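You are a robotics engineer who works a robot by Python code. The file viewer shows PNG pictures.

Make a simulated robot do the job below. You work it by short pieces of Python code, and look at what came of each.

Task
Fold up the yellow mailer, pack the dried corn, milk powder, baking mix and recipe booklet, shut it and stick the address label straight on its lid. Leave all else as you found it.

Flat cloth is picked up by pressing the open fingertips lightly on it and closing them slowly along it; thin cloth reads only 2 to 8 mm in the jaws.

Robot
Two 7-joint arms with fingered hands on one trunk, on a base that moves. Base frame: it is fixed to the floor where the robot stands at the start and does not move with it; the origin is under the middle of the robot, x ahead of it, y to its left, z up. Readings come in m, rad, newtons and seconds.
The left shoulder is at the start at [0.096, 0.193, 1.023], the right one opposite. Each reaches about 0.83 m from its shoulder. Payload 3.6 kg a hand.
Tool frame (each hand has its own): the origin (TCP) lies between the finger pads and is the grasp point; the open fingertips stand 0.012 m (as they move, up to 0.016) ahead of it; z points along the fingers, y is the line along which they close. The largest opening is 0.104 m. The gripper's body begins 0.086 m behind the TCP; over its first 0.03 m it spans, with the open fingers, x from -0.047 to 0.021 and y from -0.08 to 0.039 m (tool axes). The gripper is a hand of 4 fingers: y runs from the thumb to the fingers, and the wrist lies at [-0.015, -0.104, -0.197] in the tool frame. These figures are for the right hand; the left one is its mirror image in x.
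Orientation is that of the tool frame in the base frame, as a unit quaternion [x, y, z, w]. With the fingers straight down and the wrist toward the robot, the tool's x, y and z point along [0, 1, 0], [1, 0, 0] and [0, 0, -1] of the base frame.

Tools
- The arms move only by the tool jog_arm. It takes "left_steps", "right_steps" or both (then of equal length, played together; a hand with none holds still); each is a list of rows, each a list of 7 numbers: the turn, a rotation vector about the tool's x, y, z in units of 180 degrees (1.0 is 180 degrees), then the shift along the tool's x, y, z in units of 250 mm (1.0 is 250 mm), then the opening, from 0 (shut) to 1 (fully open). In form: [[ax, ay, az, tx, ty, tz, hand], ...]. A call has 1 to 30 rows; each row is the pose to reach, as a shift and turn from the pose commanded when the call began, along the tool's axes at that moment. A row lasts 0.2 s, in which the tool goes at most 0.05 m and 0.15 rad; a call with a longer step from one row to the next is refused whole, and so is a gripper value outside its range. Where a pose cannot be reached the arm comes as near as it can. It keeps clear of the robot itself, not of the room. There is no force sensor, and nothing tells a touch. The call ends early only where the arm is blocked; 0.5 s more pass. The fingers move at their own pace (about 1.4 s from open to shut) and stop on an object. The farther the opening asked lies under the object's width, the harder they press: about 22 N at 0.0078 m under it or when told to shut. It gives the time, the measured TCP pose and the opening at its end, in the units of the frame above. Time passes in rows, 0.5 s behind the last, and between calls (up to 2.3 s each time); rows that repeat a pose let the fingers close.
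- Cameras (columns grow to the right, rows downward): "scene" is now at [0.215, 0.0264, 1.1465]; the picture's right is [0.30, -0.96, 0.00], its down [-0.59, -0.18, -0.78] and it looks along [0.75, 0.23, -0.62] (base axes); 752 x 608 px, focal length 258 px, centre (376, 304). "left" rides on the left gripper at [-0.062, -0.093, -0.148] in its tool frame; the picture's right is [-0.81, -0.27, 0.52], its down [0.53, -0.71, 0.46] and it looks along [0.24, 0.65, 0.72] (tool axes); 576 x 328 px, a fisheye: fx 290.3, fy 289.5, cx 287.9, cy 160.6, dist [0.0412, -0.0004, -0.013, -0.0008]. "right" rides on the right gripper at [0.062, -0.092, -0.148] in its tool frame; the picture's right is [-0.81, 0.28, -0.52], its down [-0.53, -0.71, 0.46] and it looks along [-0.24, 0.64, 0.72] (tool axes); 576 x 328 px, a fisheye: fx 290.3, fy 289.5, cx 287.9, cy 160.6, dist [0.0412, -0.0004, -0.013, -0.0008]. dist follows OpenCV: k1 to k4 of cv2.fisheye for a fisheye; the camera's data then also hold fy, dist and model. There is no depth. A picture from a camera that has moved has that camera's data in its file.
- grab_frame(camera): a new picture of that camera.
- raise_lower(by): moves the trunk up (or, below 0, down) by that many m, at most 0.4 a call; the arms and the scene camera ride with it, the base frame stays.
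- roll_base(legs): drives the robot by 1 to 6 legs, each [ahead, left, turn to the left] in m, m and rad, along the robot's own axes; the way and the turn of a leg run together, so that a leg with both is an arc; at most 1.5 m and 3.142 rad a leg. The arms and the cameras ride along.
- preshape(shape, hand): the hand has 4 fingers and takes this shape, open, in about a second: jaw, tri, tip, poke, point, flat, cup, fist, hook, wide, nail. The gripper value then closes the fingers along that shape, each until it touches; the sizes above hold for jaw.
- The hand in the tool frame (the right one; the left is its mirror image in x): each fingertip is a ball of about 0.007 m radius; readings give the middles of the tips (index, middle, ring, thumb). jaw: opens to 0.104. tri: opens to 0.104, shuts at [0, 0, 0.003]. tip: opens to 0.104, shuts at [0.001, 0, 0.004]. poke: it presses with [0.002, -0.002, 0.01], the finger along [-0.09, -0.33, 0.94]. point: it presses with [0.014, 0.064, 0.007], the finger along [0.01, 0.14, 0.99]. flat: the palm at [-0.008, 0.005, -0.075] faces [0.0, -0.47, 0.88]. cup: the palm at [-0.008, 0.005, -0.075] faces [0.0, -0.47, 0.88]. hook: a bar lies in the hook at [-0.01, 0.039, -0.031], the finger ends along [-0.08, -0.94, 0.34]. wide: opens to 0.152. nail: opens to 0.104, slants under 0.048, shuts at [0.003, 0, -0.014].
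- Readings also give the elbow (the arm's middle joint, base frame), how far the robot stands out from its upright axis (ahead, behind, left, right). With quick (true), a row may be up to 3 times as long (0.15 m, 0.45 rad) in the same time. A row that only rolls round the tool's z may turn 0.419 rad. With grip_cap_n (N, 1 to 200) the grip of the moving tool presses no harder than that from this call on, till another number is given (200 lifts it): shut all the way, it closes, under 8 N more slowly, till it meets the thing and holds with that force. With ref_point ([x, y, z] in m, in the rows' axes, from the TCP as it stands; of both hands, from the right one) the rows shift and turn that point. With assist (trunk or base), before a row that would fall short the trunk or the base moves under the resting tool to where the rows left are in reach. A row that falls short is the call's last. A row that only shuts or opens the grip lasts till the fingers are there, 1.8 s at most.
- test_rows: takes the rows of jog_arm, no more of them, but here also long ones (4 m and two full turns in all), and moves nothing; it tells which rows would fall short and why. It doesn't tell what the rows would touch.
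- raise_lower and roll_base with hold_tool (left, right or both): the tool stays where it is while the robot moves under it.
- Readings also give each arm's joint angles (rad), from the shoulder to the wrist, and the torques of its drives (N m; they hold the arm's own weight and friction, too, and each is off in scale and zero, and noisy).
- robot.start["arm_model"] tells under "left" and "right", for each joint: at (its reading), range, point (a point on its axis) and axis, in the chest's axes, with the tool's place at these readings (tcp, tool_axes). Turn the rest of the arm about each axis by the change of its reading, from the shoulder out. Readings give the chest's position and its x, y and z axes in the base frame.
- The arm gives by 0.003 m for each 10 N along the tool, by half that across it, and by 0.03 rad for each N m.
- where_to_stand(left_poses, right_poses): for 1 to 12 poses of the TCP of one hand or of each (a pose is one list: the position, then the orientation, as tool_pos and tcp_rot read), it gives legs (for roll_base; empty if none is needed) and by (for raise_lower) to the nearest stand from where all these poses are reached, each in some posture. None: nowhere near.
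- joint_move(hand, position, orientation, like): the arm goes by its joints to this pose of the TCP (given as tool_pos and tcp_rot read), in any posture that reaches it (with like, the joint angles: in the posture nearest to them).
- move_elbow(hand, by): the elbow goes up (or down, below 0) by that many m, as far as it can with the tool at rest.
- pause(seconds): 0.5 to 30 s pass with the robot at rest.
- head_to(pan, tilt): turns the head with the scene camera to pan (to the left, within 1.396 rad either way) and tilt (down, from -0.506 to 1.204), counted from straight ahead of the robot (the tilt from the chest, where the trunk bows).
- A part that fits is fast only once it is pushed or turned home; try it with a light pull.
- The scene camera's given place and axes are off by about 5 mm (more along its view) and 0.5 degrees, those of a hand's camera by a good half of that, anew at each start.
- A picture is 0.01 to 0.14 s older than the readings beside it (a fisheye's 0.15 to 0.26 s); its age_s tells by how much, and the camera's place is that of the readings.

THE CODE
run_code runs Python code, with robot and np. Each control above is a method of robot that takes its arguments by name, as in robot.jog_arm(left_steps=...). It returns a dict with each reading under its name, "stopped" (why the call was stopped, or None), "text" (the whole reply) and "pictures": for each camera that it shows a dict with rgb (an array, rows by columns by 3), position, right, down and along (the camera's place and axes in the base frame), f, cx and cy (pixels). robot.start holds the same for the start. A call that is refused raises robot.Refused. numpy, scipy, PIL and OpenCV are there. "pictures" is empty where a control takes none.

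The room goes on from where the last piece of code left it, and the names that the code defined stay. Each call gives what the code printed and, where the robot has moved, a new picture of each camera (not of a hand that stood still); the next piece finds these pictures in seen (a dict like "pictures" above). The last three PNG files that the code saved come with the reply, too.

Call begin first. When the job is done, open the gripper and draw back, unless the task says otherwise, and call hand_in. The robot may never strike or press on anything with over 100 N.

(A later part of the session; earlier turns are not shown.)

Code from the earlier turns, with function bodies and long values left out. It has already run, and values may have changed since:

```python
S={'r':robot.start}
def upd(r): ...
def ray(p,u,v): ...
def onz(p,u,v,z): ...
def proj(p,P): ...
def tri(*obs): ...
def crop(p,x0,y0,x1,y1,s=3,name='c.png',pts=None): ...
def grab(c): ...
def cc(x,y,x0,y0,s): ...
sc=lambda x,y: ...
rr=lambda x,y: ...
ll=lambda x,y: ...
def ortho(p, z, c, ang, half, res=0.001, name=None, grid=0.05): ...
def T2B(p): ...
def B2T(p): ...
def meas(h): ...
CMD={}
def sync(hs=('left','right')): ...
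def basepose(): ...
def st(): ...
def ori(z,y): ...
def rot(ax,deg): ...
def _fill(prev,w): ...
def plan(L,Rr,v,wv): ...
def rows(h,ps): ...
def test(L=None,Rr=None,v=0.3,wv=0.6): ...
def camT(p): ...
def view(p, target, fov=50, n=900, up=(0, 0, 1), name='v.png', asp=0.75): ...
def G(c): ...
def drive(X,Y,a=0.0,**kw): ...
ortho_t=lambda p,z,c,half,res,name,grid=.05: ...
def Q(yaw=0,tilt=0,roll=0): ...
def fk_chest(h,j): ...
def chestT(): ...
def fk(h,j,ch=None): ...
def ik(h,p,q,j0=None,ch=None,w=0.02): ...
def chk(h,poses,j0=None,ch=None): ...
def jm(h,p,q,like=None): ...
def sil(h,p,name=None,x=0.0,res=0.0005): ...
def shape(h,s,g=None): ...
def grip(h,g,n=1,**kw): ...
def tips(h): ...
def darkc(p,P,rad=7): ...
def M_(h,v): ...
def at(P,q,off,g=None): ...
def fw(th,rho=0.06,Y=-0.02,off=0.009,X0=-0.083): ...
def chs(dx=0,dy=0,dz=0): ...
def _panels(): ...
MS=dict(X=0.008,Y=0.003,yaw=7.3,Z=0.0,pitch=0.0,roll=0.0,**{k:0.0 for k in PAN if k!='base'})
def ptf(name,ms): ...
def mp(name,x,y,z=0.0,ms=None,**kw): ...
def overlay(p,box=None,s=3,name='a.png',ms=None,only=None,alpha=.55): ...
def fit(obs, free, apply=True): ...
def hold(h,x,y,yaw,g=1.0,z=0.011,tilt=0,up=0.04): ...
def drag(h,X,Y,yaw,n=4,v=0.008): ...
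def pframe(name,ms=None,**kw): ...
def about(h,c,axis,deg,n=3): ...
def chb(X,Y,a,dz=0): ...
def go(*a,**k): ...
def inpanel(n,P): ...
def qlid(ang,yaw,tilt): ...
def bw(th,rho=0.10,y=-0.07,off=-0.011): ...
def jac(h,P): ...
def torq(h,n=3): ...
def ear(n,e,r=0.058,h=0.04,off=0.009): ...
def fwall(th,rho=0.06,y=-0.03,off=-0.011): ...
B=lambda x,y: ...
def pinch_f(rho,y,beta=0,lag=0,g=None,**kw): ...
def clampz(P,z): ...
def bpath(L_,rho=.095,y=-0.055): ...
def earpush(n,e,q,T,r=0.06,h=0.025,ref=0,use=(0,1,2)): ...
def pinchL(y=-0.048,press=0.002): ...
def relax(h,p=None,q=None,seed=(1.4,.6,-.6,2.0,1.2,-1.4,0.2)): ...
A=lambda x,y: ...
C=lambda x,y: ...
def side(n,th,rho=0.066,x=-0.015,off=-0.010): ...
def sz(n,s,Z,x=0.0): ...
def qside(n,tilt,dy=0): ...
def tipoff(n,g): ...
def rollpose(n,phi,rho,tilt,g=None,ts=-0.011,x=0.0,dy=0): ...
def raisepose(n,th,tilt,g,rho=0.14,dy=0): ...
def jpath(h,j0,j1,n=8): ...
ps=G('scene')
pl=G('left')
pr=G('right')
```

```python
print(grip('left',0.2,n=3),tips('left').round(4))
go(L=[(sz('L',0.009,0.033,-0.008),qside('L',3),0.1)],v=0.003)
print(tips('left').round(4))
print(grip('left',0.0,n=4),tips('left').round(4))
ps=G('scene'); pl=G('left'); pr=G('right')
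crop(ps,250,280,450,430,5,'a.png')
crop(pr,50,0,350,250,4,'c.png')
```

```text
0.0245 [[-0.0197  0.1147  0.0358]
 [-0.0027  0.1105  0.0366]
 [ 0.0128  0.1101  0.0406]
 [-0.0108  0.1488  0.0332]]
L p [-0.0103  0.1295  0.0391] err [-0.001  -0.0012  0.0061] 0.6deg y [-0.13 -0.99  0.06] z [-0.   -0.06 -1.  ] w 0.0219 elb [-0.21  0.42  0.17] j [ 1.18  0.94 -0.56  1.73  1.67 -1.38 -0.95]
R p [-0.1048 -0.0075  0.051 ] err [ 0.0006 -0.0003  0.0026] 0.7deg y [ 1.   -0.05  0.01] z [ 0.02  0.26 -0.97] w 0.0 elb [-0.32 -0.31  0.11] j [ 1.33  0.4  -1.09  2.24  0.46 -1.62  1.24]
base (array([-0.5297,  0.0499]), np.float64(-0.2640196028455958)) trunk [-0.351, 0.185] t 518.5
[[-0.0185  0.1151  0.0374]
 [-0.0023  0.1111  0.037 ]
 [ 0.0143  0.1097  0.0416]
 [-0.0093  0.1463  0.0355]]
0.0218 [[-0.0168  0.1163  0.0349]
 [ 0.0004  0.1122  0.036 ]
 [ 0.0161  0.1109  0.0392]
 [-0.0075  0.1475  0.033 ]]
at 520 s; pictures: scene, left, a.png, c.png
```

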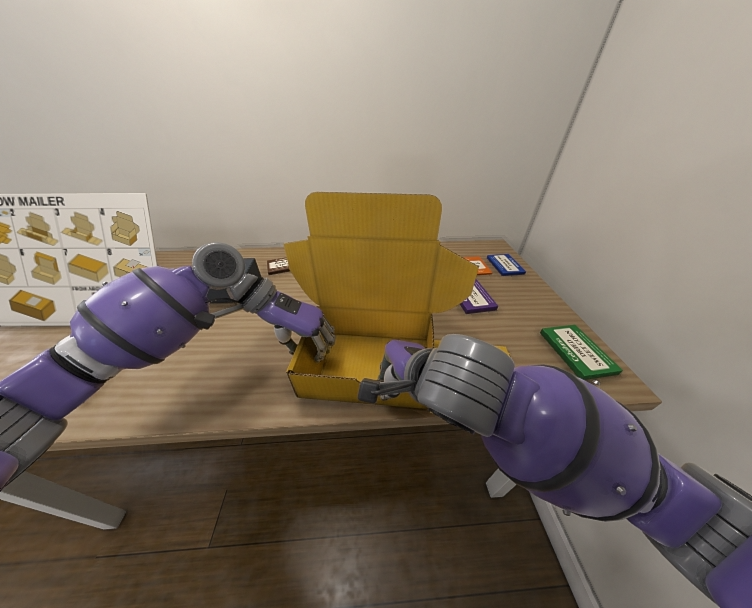

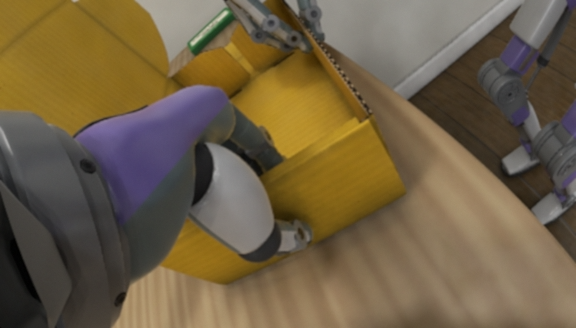

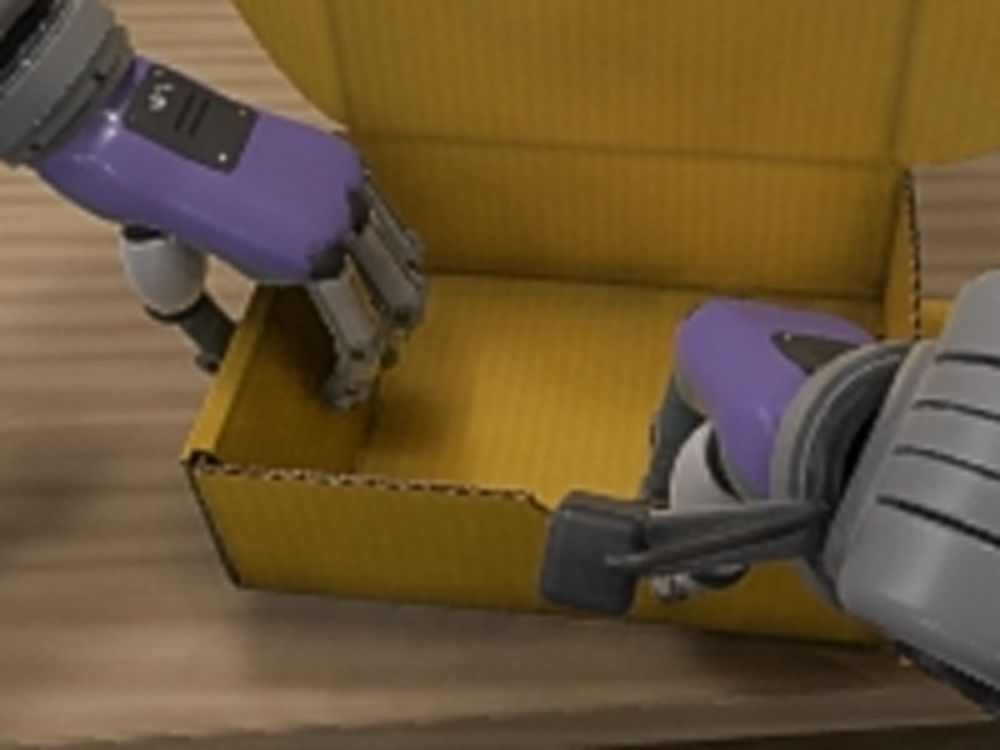

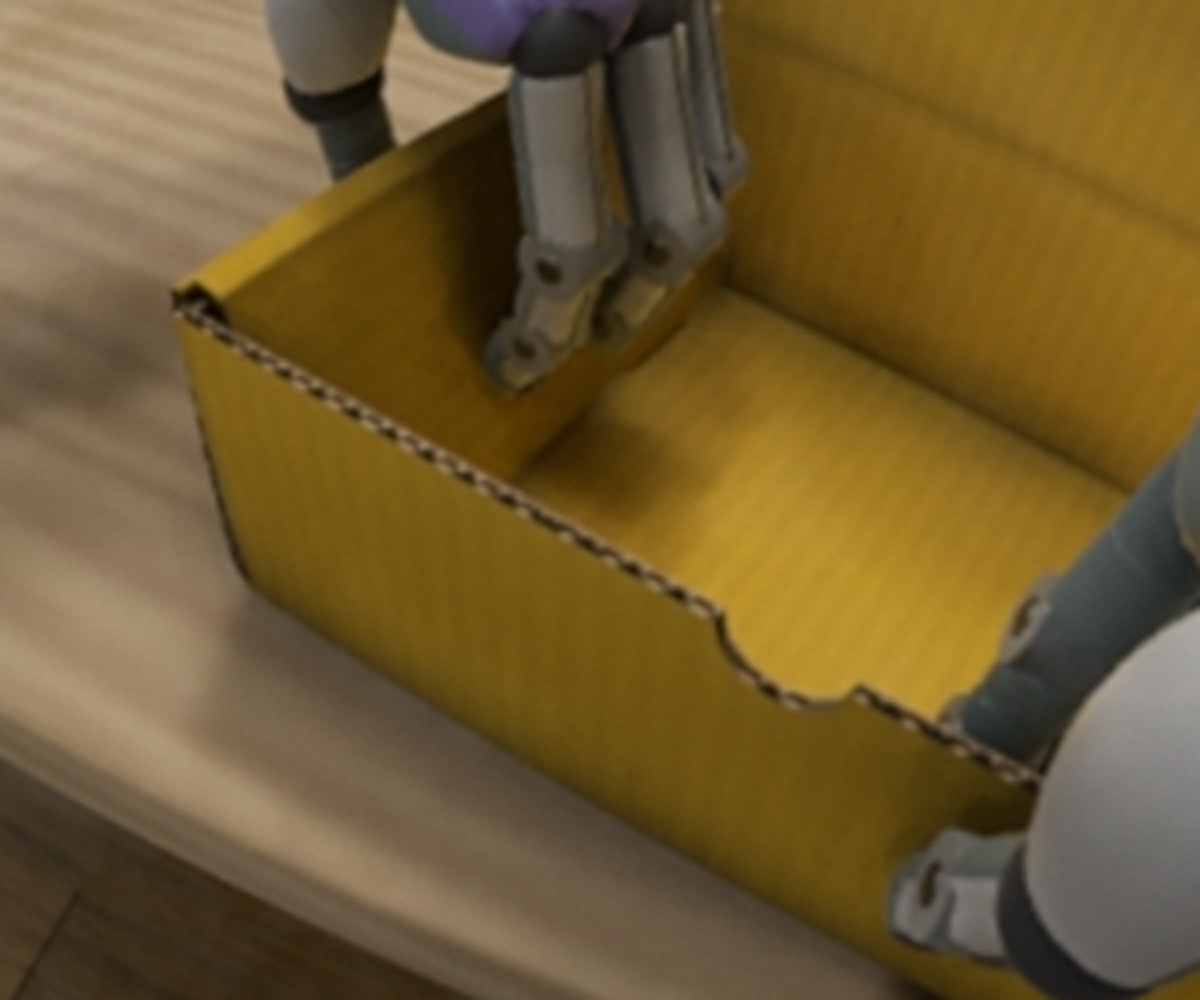

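```python
st()
for dz in (0.003,0.003,0.002):
    p,q,g=CMD['left']; go(L=[(p+[0,0,dz],q,0.0)],v=0.002,show=False); print(S['r']['left_width'],(meas('left')[0]-CMD['left'][0]).round(4))
print(tips('left').round(4))
ps=G('scene'); pl=G('left'); pr=G('right')
crop(ps,250,280,450,430,5,'a.png')
crop(pr,50,0,350,250,4,'c.png')
```

```text
L p [-0.0085  0.1307  0.0366] err [ 0.0008 -0.      0.0036] 0.7deg y [-0.13 -0.99  0.06] z [-0.   -0.06 -1.  ] w 0.0218 elb [-0.21  0.42  0.17] j [ 1.18  0.94 -0.56  1.73  1.67 -1.38 -0.95]
R p [-0.1049 -0.0073  0.0509] err [ 0.0005 -0.0001  0.0025] 0.5deg y [ 1.   -0.05  0.01] z [ 0.02  0.26 -0.97] w 0.0 elb [-0.32 -0.31  0.11] j [ 1.33  0.4  -1.09  2.24  0.46 -1.62  1.24]
base (array([-0.5297,  0.0499]), np.float64(-0.2640196028455958)) trunk [-0.351, 0.185] t 519.5
0.0217 [ 0.0007 -0.0001  0.0009]
0.0209 [-0.0004 -0.0015  0.0002]
0.0205 [ 0.0017 -0.0014 -0.0005]
[[-0.0158  0.1149  0.0388]
 [ 0.0009  0.1108  0.0389]
 [ 0.017   0.1095  0.043 ]
 [-0.0056  0.1464  0.037 ]]
at 521 s; pictures: scene, left, a.png, c.png
```

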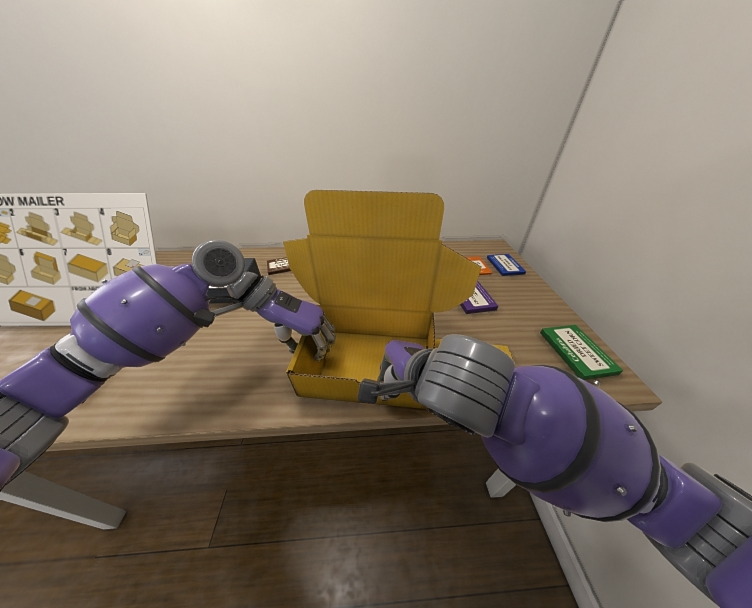

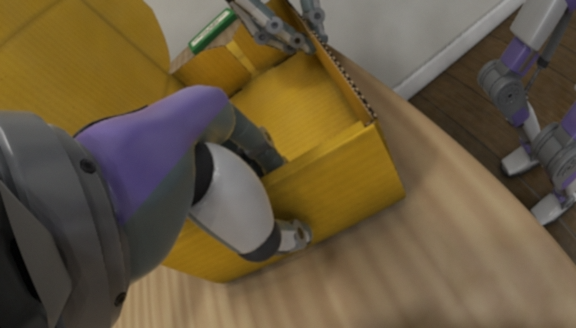

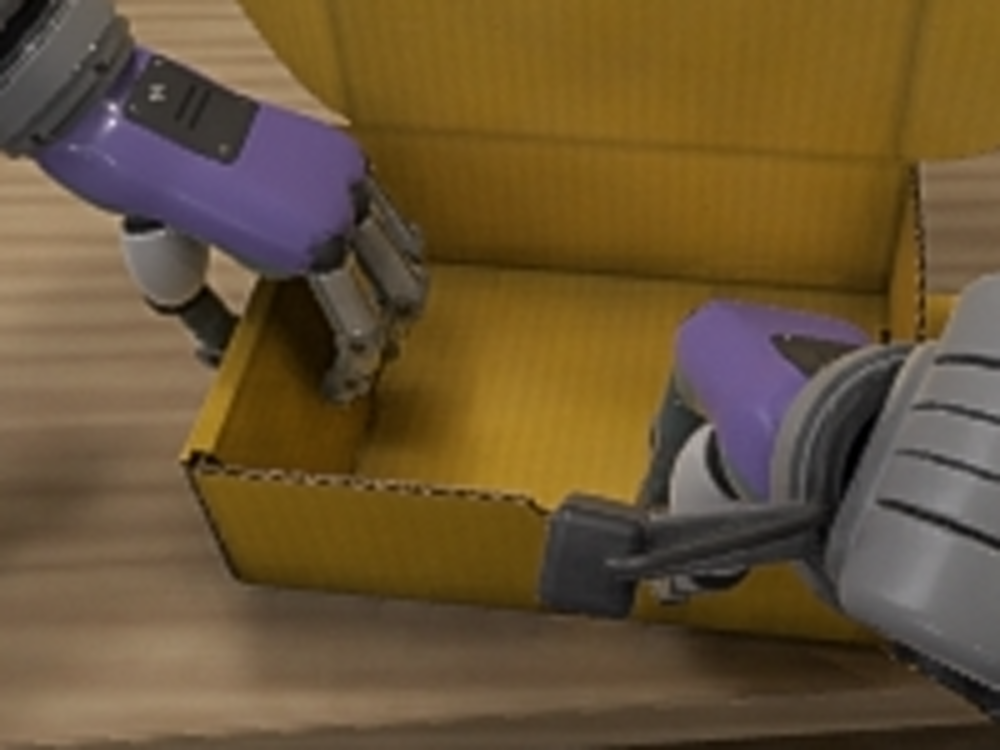

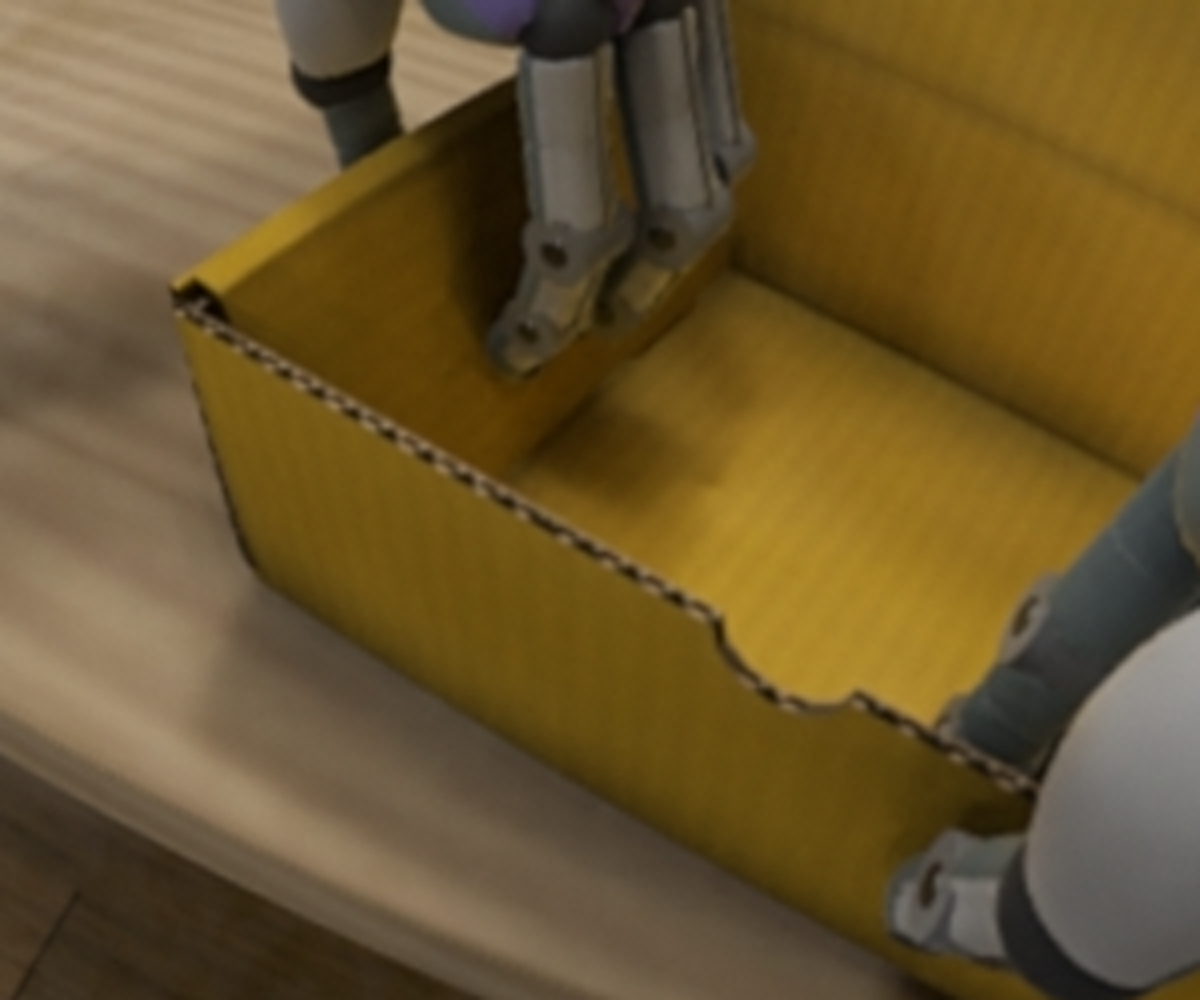

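```python
p,q,g=CMD['left']; go(L=[(p+[0,0,-0.002],q,0.0)],v=0.002,show=False)
for cap in (28,36):
    print(cap,grip('left',0,n=5,grip_cap_n=cap),(meas('left')[0]-CMD['left'][0]).round(4))
print(tips('left').round(4))
ps=G('scene'); pl=G('left'); pr=G('right')
crop(ps,250,280,450,430,5,'a.png')
crop(pr,50,0,350,250,4,'c.png')
```

```text
28 0.0206 [ 0.0008 -0.0005 -0.0002]
36 0.0205 [ 0.0008 -0.0005 -0.0001]
[[-0.0165  0.1152  0.037 ]
 [-0.0005  0.1127  0.0374]
 [ 0.0161  0.1104  0.0413]
 [-0.0074  0.1469  0.0348]]
at 524 s; pictures: scene, a.png, c.png
```

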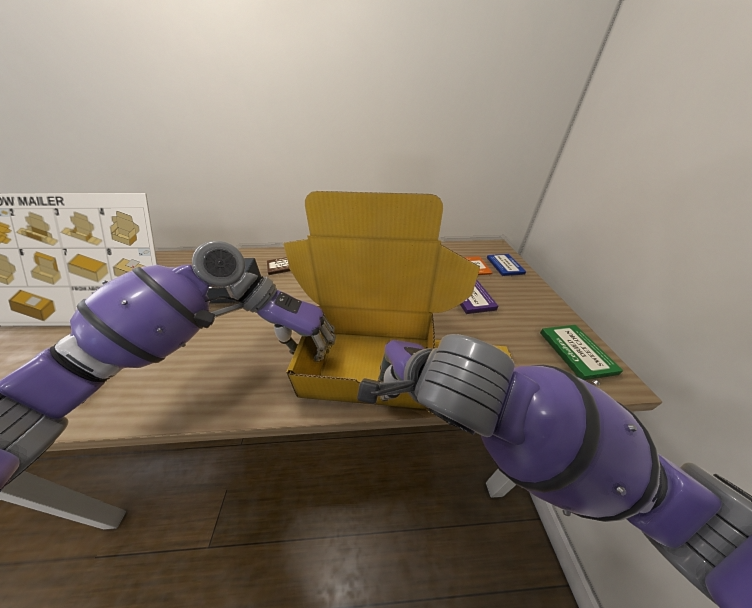

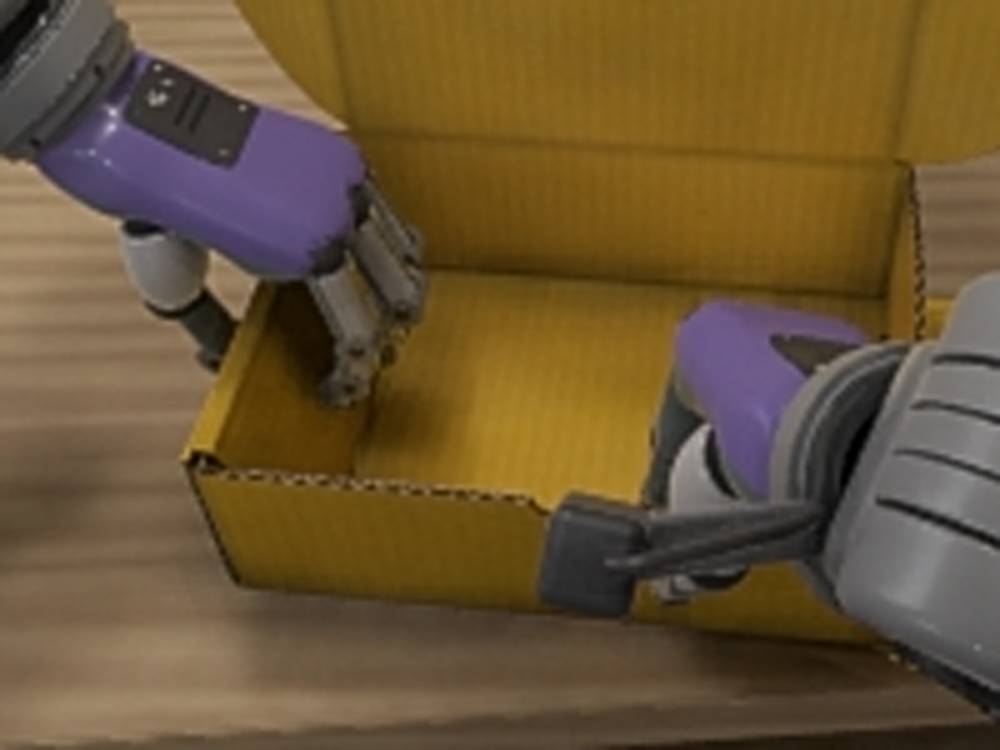

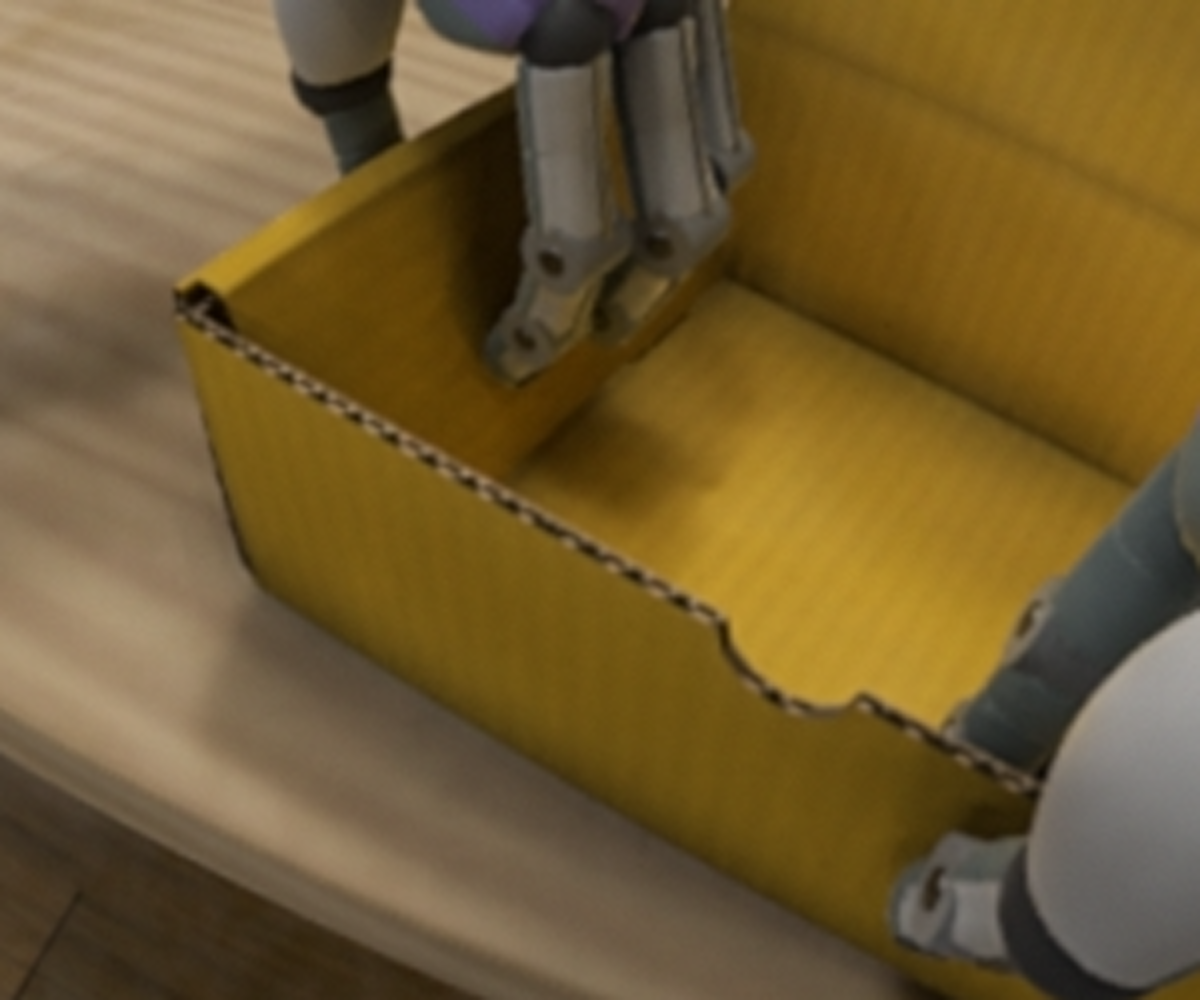

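```python
p,q,g=CMD['left']
grip('left',0.30,n=2)
n_in=q.apply([0,1,0]); 
go(L=[(p+n_in*0.003+[0,0,-0.002],q,0.30)],v=0.003,show=False)
p2=p+n_in*0.004; p2[2]=0.024
go(L=[(p2,q,0.33)],v=0.003)
print(tips('left').round(4))
print(grip('left',0,n=5,grip_cap_n=40),(meas('left')[0]-CMD['left'][0]).round(4))
print(tips('left').round(4))
ps=G('scene'); pl=G('left'); pr=G('right')
crop(ps,250,280,450,430,5,'a.png')
crop(pr,50,0,350,250,4,'c.png')
```

```text
L p [-0.0095  0.1262  0.0248] err [ 0.0003 -0.0005  0.0008] 0.4deg y [-0.12 -0.99  0.06] z [-0.01 -0.06 -1.  ] w 0.0349 elb [-0.21  0.41  0.17] j [ 1.18  0.93 -0.59  1.72  1.66 -1.35 -0.96]
R p [-0.1044 -0.0058  0.0498] err [0.0009 0.0014 0.0014] 0.4deg y [ 1.   -0.05  0.  ] z [ 0.02  0.26 -0.97] w 0.0 elb [-0.32 -0.31  0.11] j [ 1.33  0.4  -1.09  2.24  0.46 -1.61  1.24]
base (array([-0.5297,  0.0499]), np.float64(-0.2640196028455958)) trunk [-0.351, 0.185] t 528.0
[[-0.0183  0.1027  0.0226]
 [-0.0011  0.1003  0.022 ]
 [ 0.0146  0.0982  0.026 ]
 [-0.0061  0.1514  0.0203]]
0.0244 [ 0.0014  0.0023 -0.0011]
[[-0.0162  0.1119  0.0213]
 [-0.0002  0.1088  0.021 ]
 [ 0.0163  0.1066  0.0245]
 [-0.0057  0.1452  0.0201]]
at 530 s; pictures: scene, left, a.png, c.png
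```

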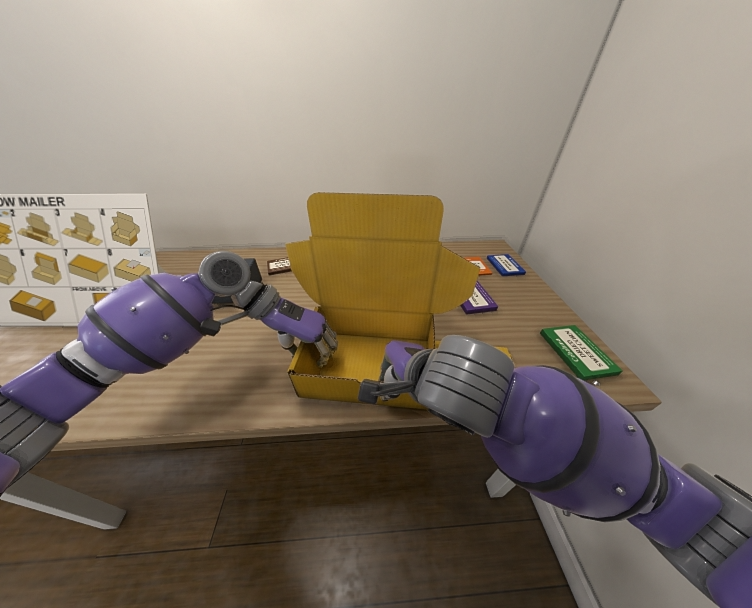

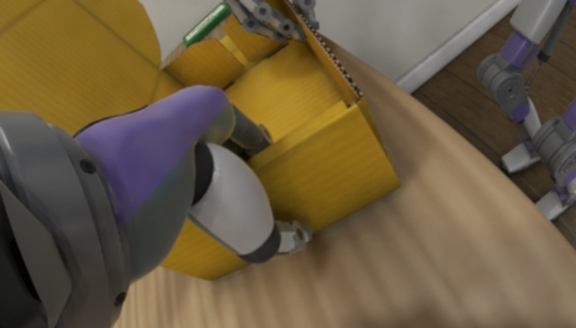

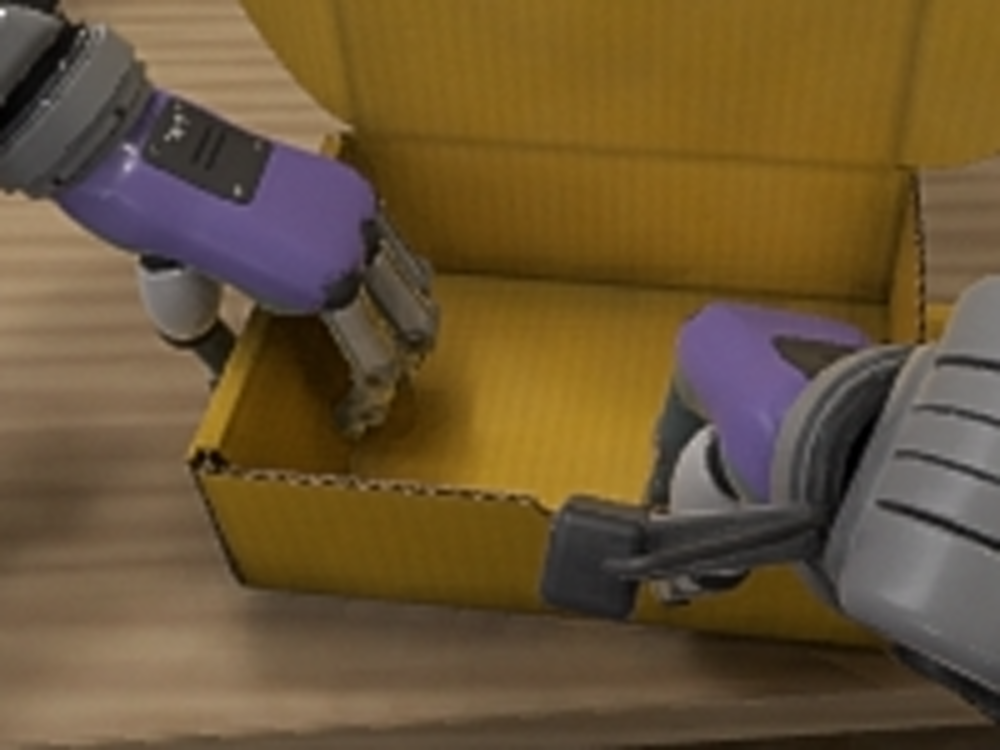

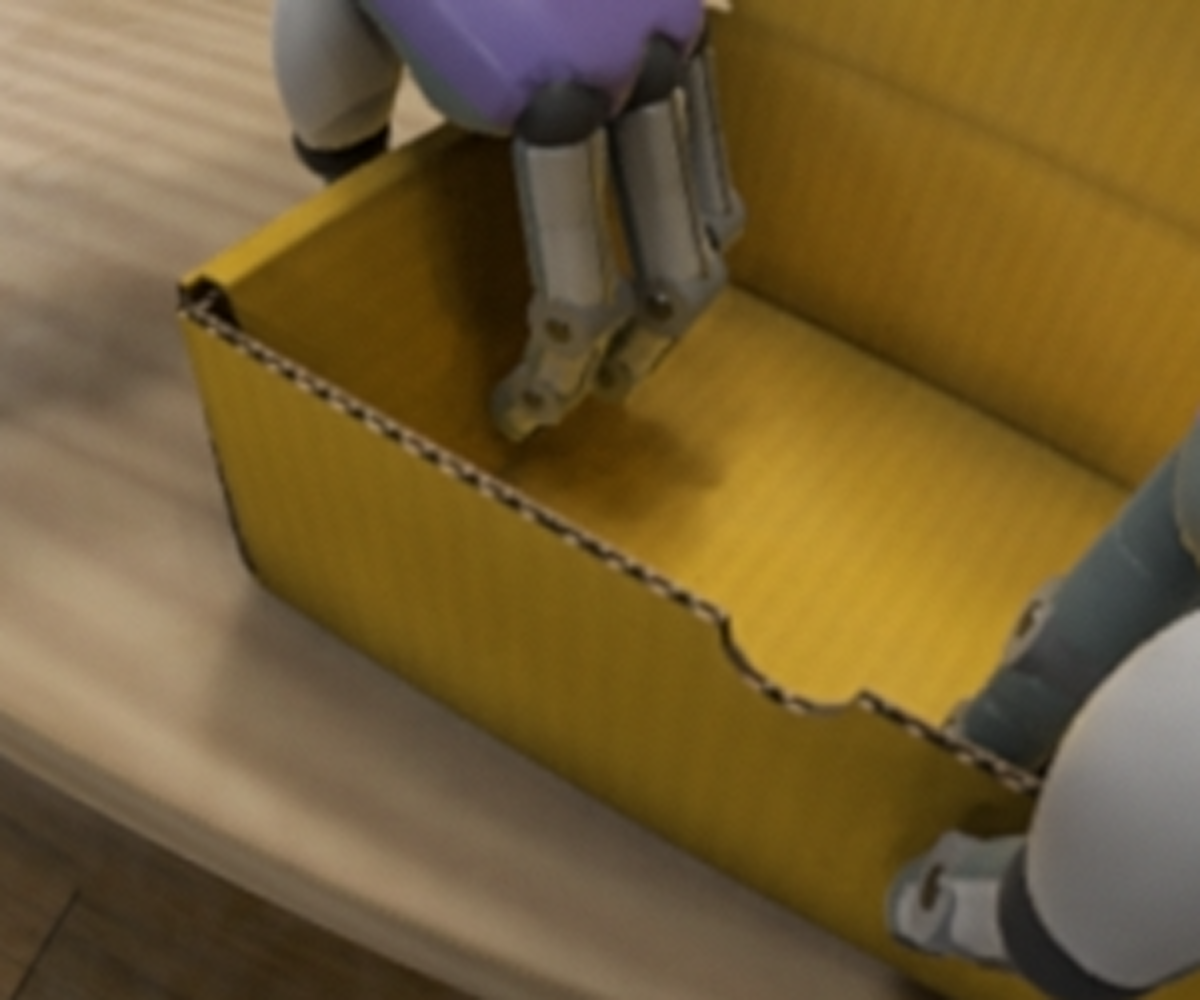

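```python
def gap(h):
    T=tips(h); n=pframe('base')[:,1]; return round(float(abs((T[3]-T[0])@n)-0.014),4)
MS['yaw']=-9
p,q=meas('left'); CMD['left']=(p,CMD['left'][1],0.0); q0=CMD['left'][1]
for d in (5,9,2,9):
    go(L=[(p,q0*rot('x',-d),0.0)],wv=0.04,show=False)
    print(d,S['r']['left_width'],gap('left'),(meas('left')[0]-p).round(4),meas('left')[1].apply([0,0,1]).round(2))
ps=G('scene'); pl=G('left'); pr=G('right')
crop(ps,250,280,450,430,5,'a.png')
crop(pr,50,0,350,250,4,'c.png')
```

```text
5 0.0236 0.0183 [0.0003 0.0001 0.0016] [-0.02 -0.14 -0.99]
9 0.0234 0.0178 [-0.0004  0.0004 -0.0001] [-0.02 -0.2  -0.98]
2 0.0228 0.0157 [-0.0006 -0.0014  0.0005] [-0.01 -0.09 -1.  ]
9 0.0232 0.0148 [-0.0006 -0.0008  0.0005] [-0.02 -0.2  -0.98]
at 534 s; pictures: scene, left, a.png, c.png
```

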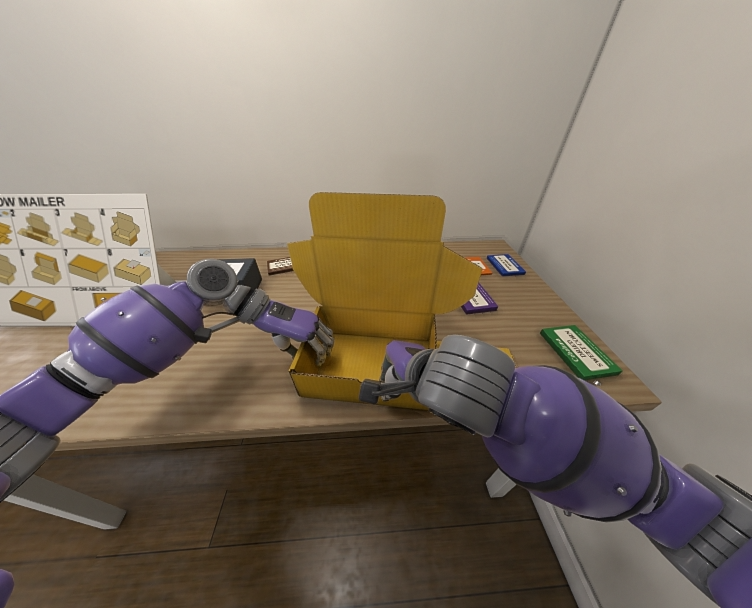

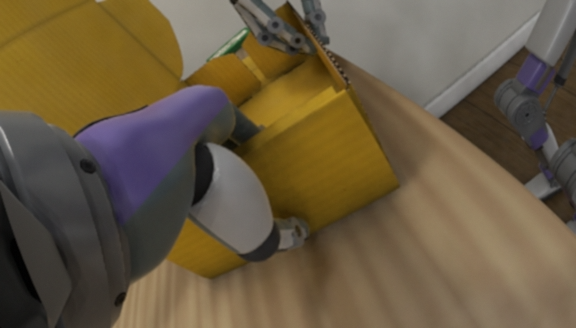

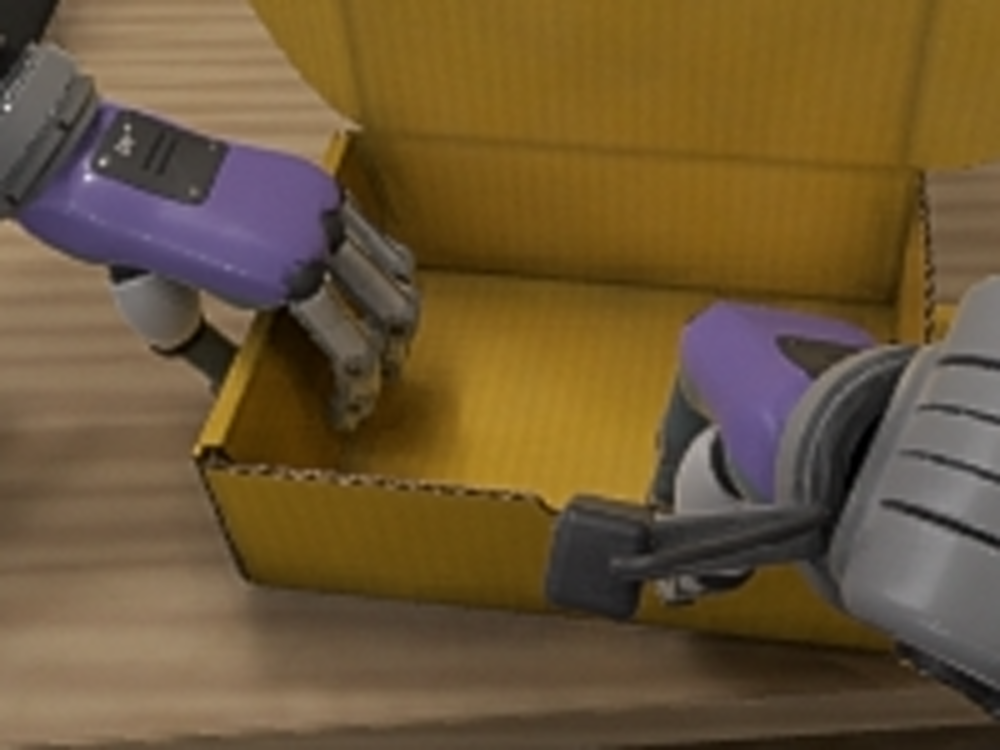

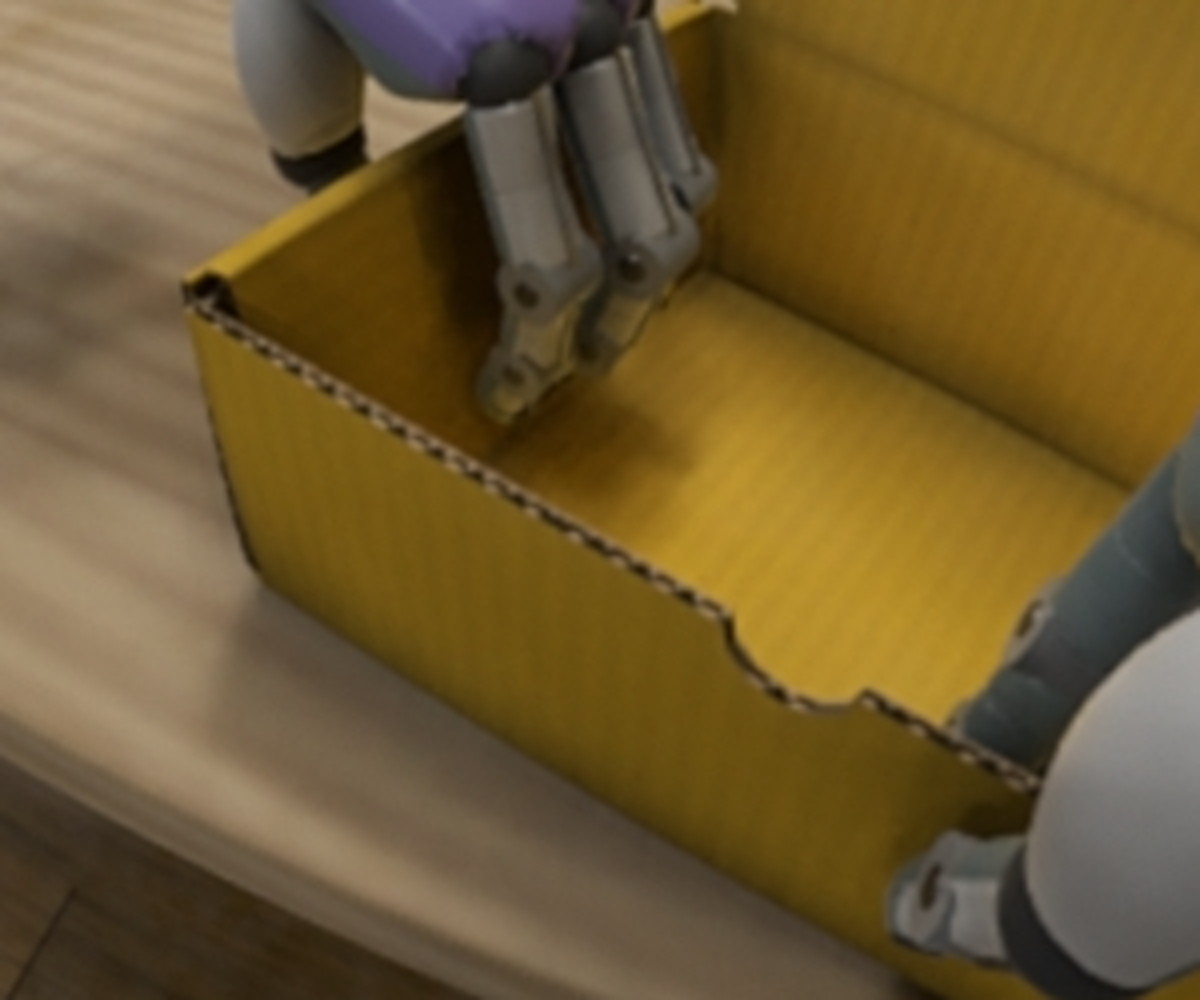

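```python
for d in (1,9,0,8,0):
    go(L=[(p,q0*rot('x',-d),0.0)],wv=0.05,show=False)
    print(d,S['r']['left_width'],gap('left'),(meas('left')[0]-p).round(4),meas('left')[1].apply([0,0,1]).round(2))
print(tips('left').round(4))
ps=G('scene'); pl=G('left'); pr=G('right')
crop(ps,250,280,450,430,5,'a.png')
crop(pr,50,0,350,250,4,'c.png')
```

```text
1 0.0224 0.0141 [ 0.0008 -0.001   0.    ] [-0.01 -0.07 -1.  ]
9 0.0182 0.0122 [-0.0001 -0.0003  0.    ] [-0.02 -0.2  -0.98]
0 0.0169 0.0115 [-0.0004 -0.0014  0.0004] [-0.   -0.05 -1.  ]
8 0.0168 0.0099 [ 0.0013  0.0001 -0.0001] [-0.02 -0.18 -0.98]
0 0.016 0.0108 [ 0.0016 -0.0004  0.0012] [-0.   -0.05 -1.  ]
[[-0.014   0.1188  0.0227]
 [ 0.0025  0.1142  0.0231]
 [ 0.0176  0.1116  0.0239]
 [-0.0055  0.1426  0.0216]]
at 540 s; pictures: scene, left, a.png, c.png
```

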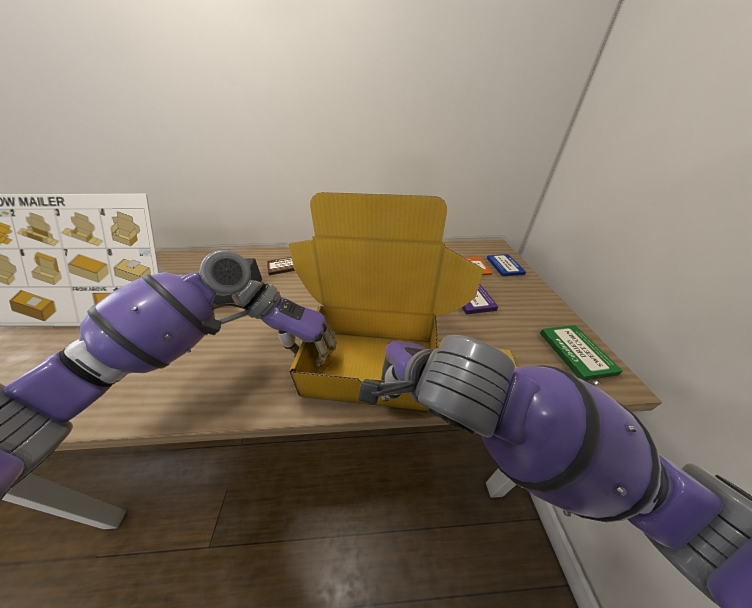

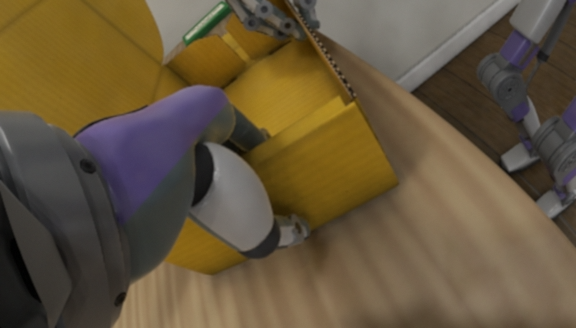

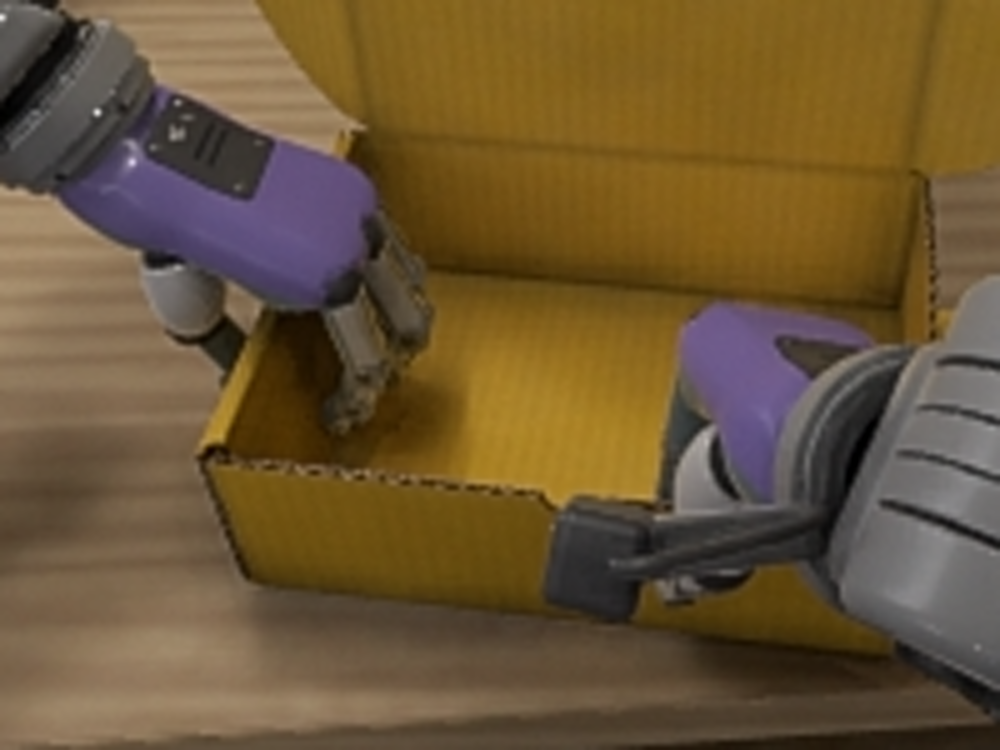

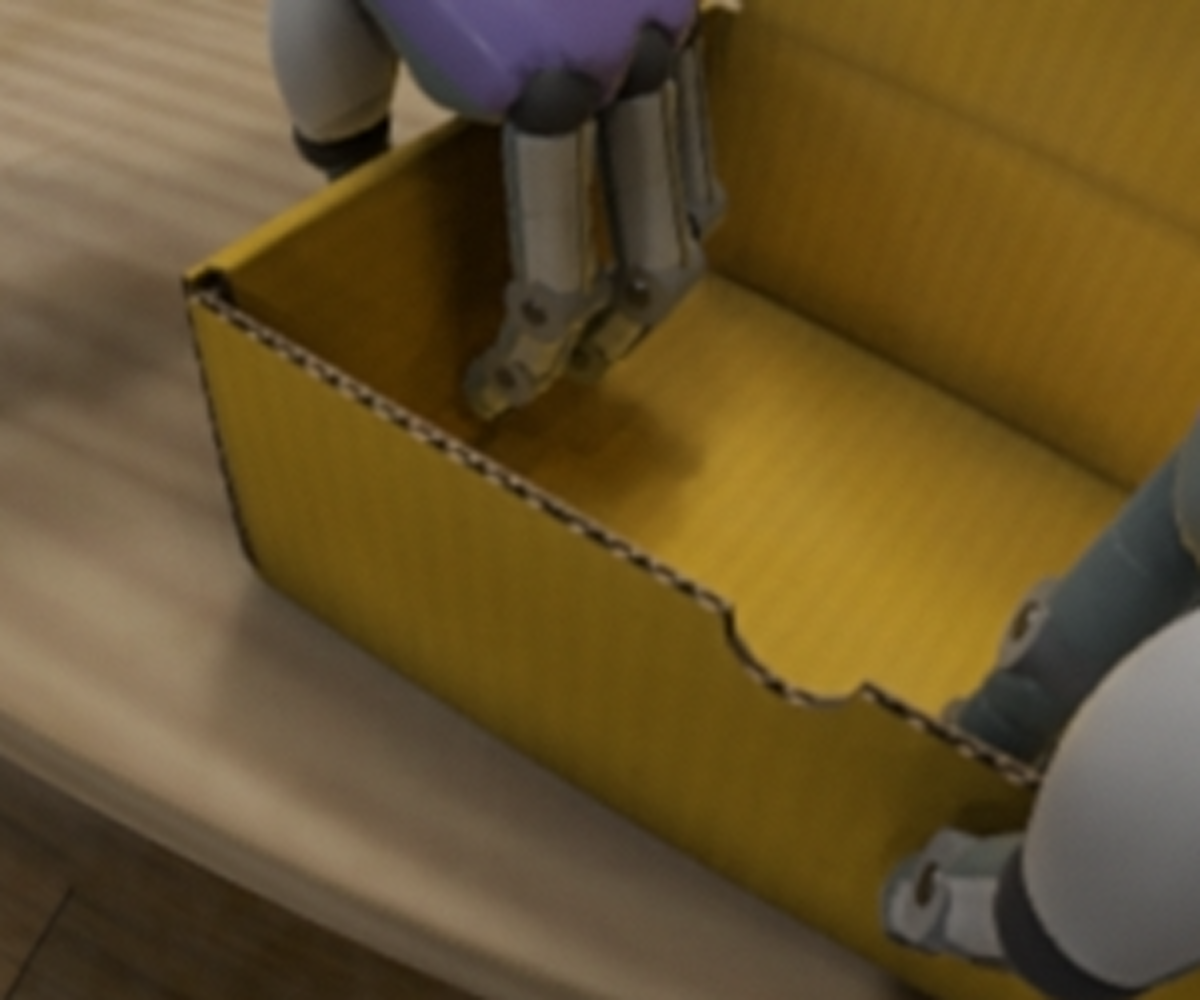

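```python
for d in (7,-2,5,-6,-8):
    go(L=[(p,q0*rot('x',-d),0.0)],wv=0.05,show=False)
    print(d,S['r']['left_width'],gap('left'),(meas('left')[0]-p).round(4),meas('left')[1].apply([0,0,1]).round(2))
upd(robot.pause(seconds=3))
print(tips('left').round(4))
ps=G('scene'); pl=G('left'); pr=G('right')
crop(ps,250,280,450,430,5,'a.png')
crop(pr,50,0,350,250,4,'c.png')
```

```text
7 0.0161 0.009 [0.0001 0.0003 0.0011] [-0.02 -0.17 -0.99]
-2 0.0161 0.0093 [ 0.0004 -0.0002  0.0009] [-0.   -0.02 -1.  ]
5 0.016 0.0092 [0.0001 0.0006 0.0011] [-0.02 -0.13 -0.99]
-6 0.0161 0.0093 [-0.0008  0.0006  0.    ] [ 0.01  0.05 -1.  ]
-8 0.0161 0.0093 [-0.0007  0.0005  0.    ] [ 0.01  0.08 -1.  ]
[[-0.0158  0.1198  0.0198]
 [ 0.0004  0.1161  0.0204]
 [ 0.0169  0.1132  0.0232]
 [-0.0071  0.1426  0.0222]]
at 548 s; pictures: scene, left, a.png, c.png
```

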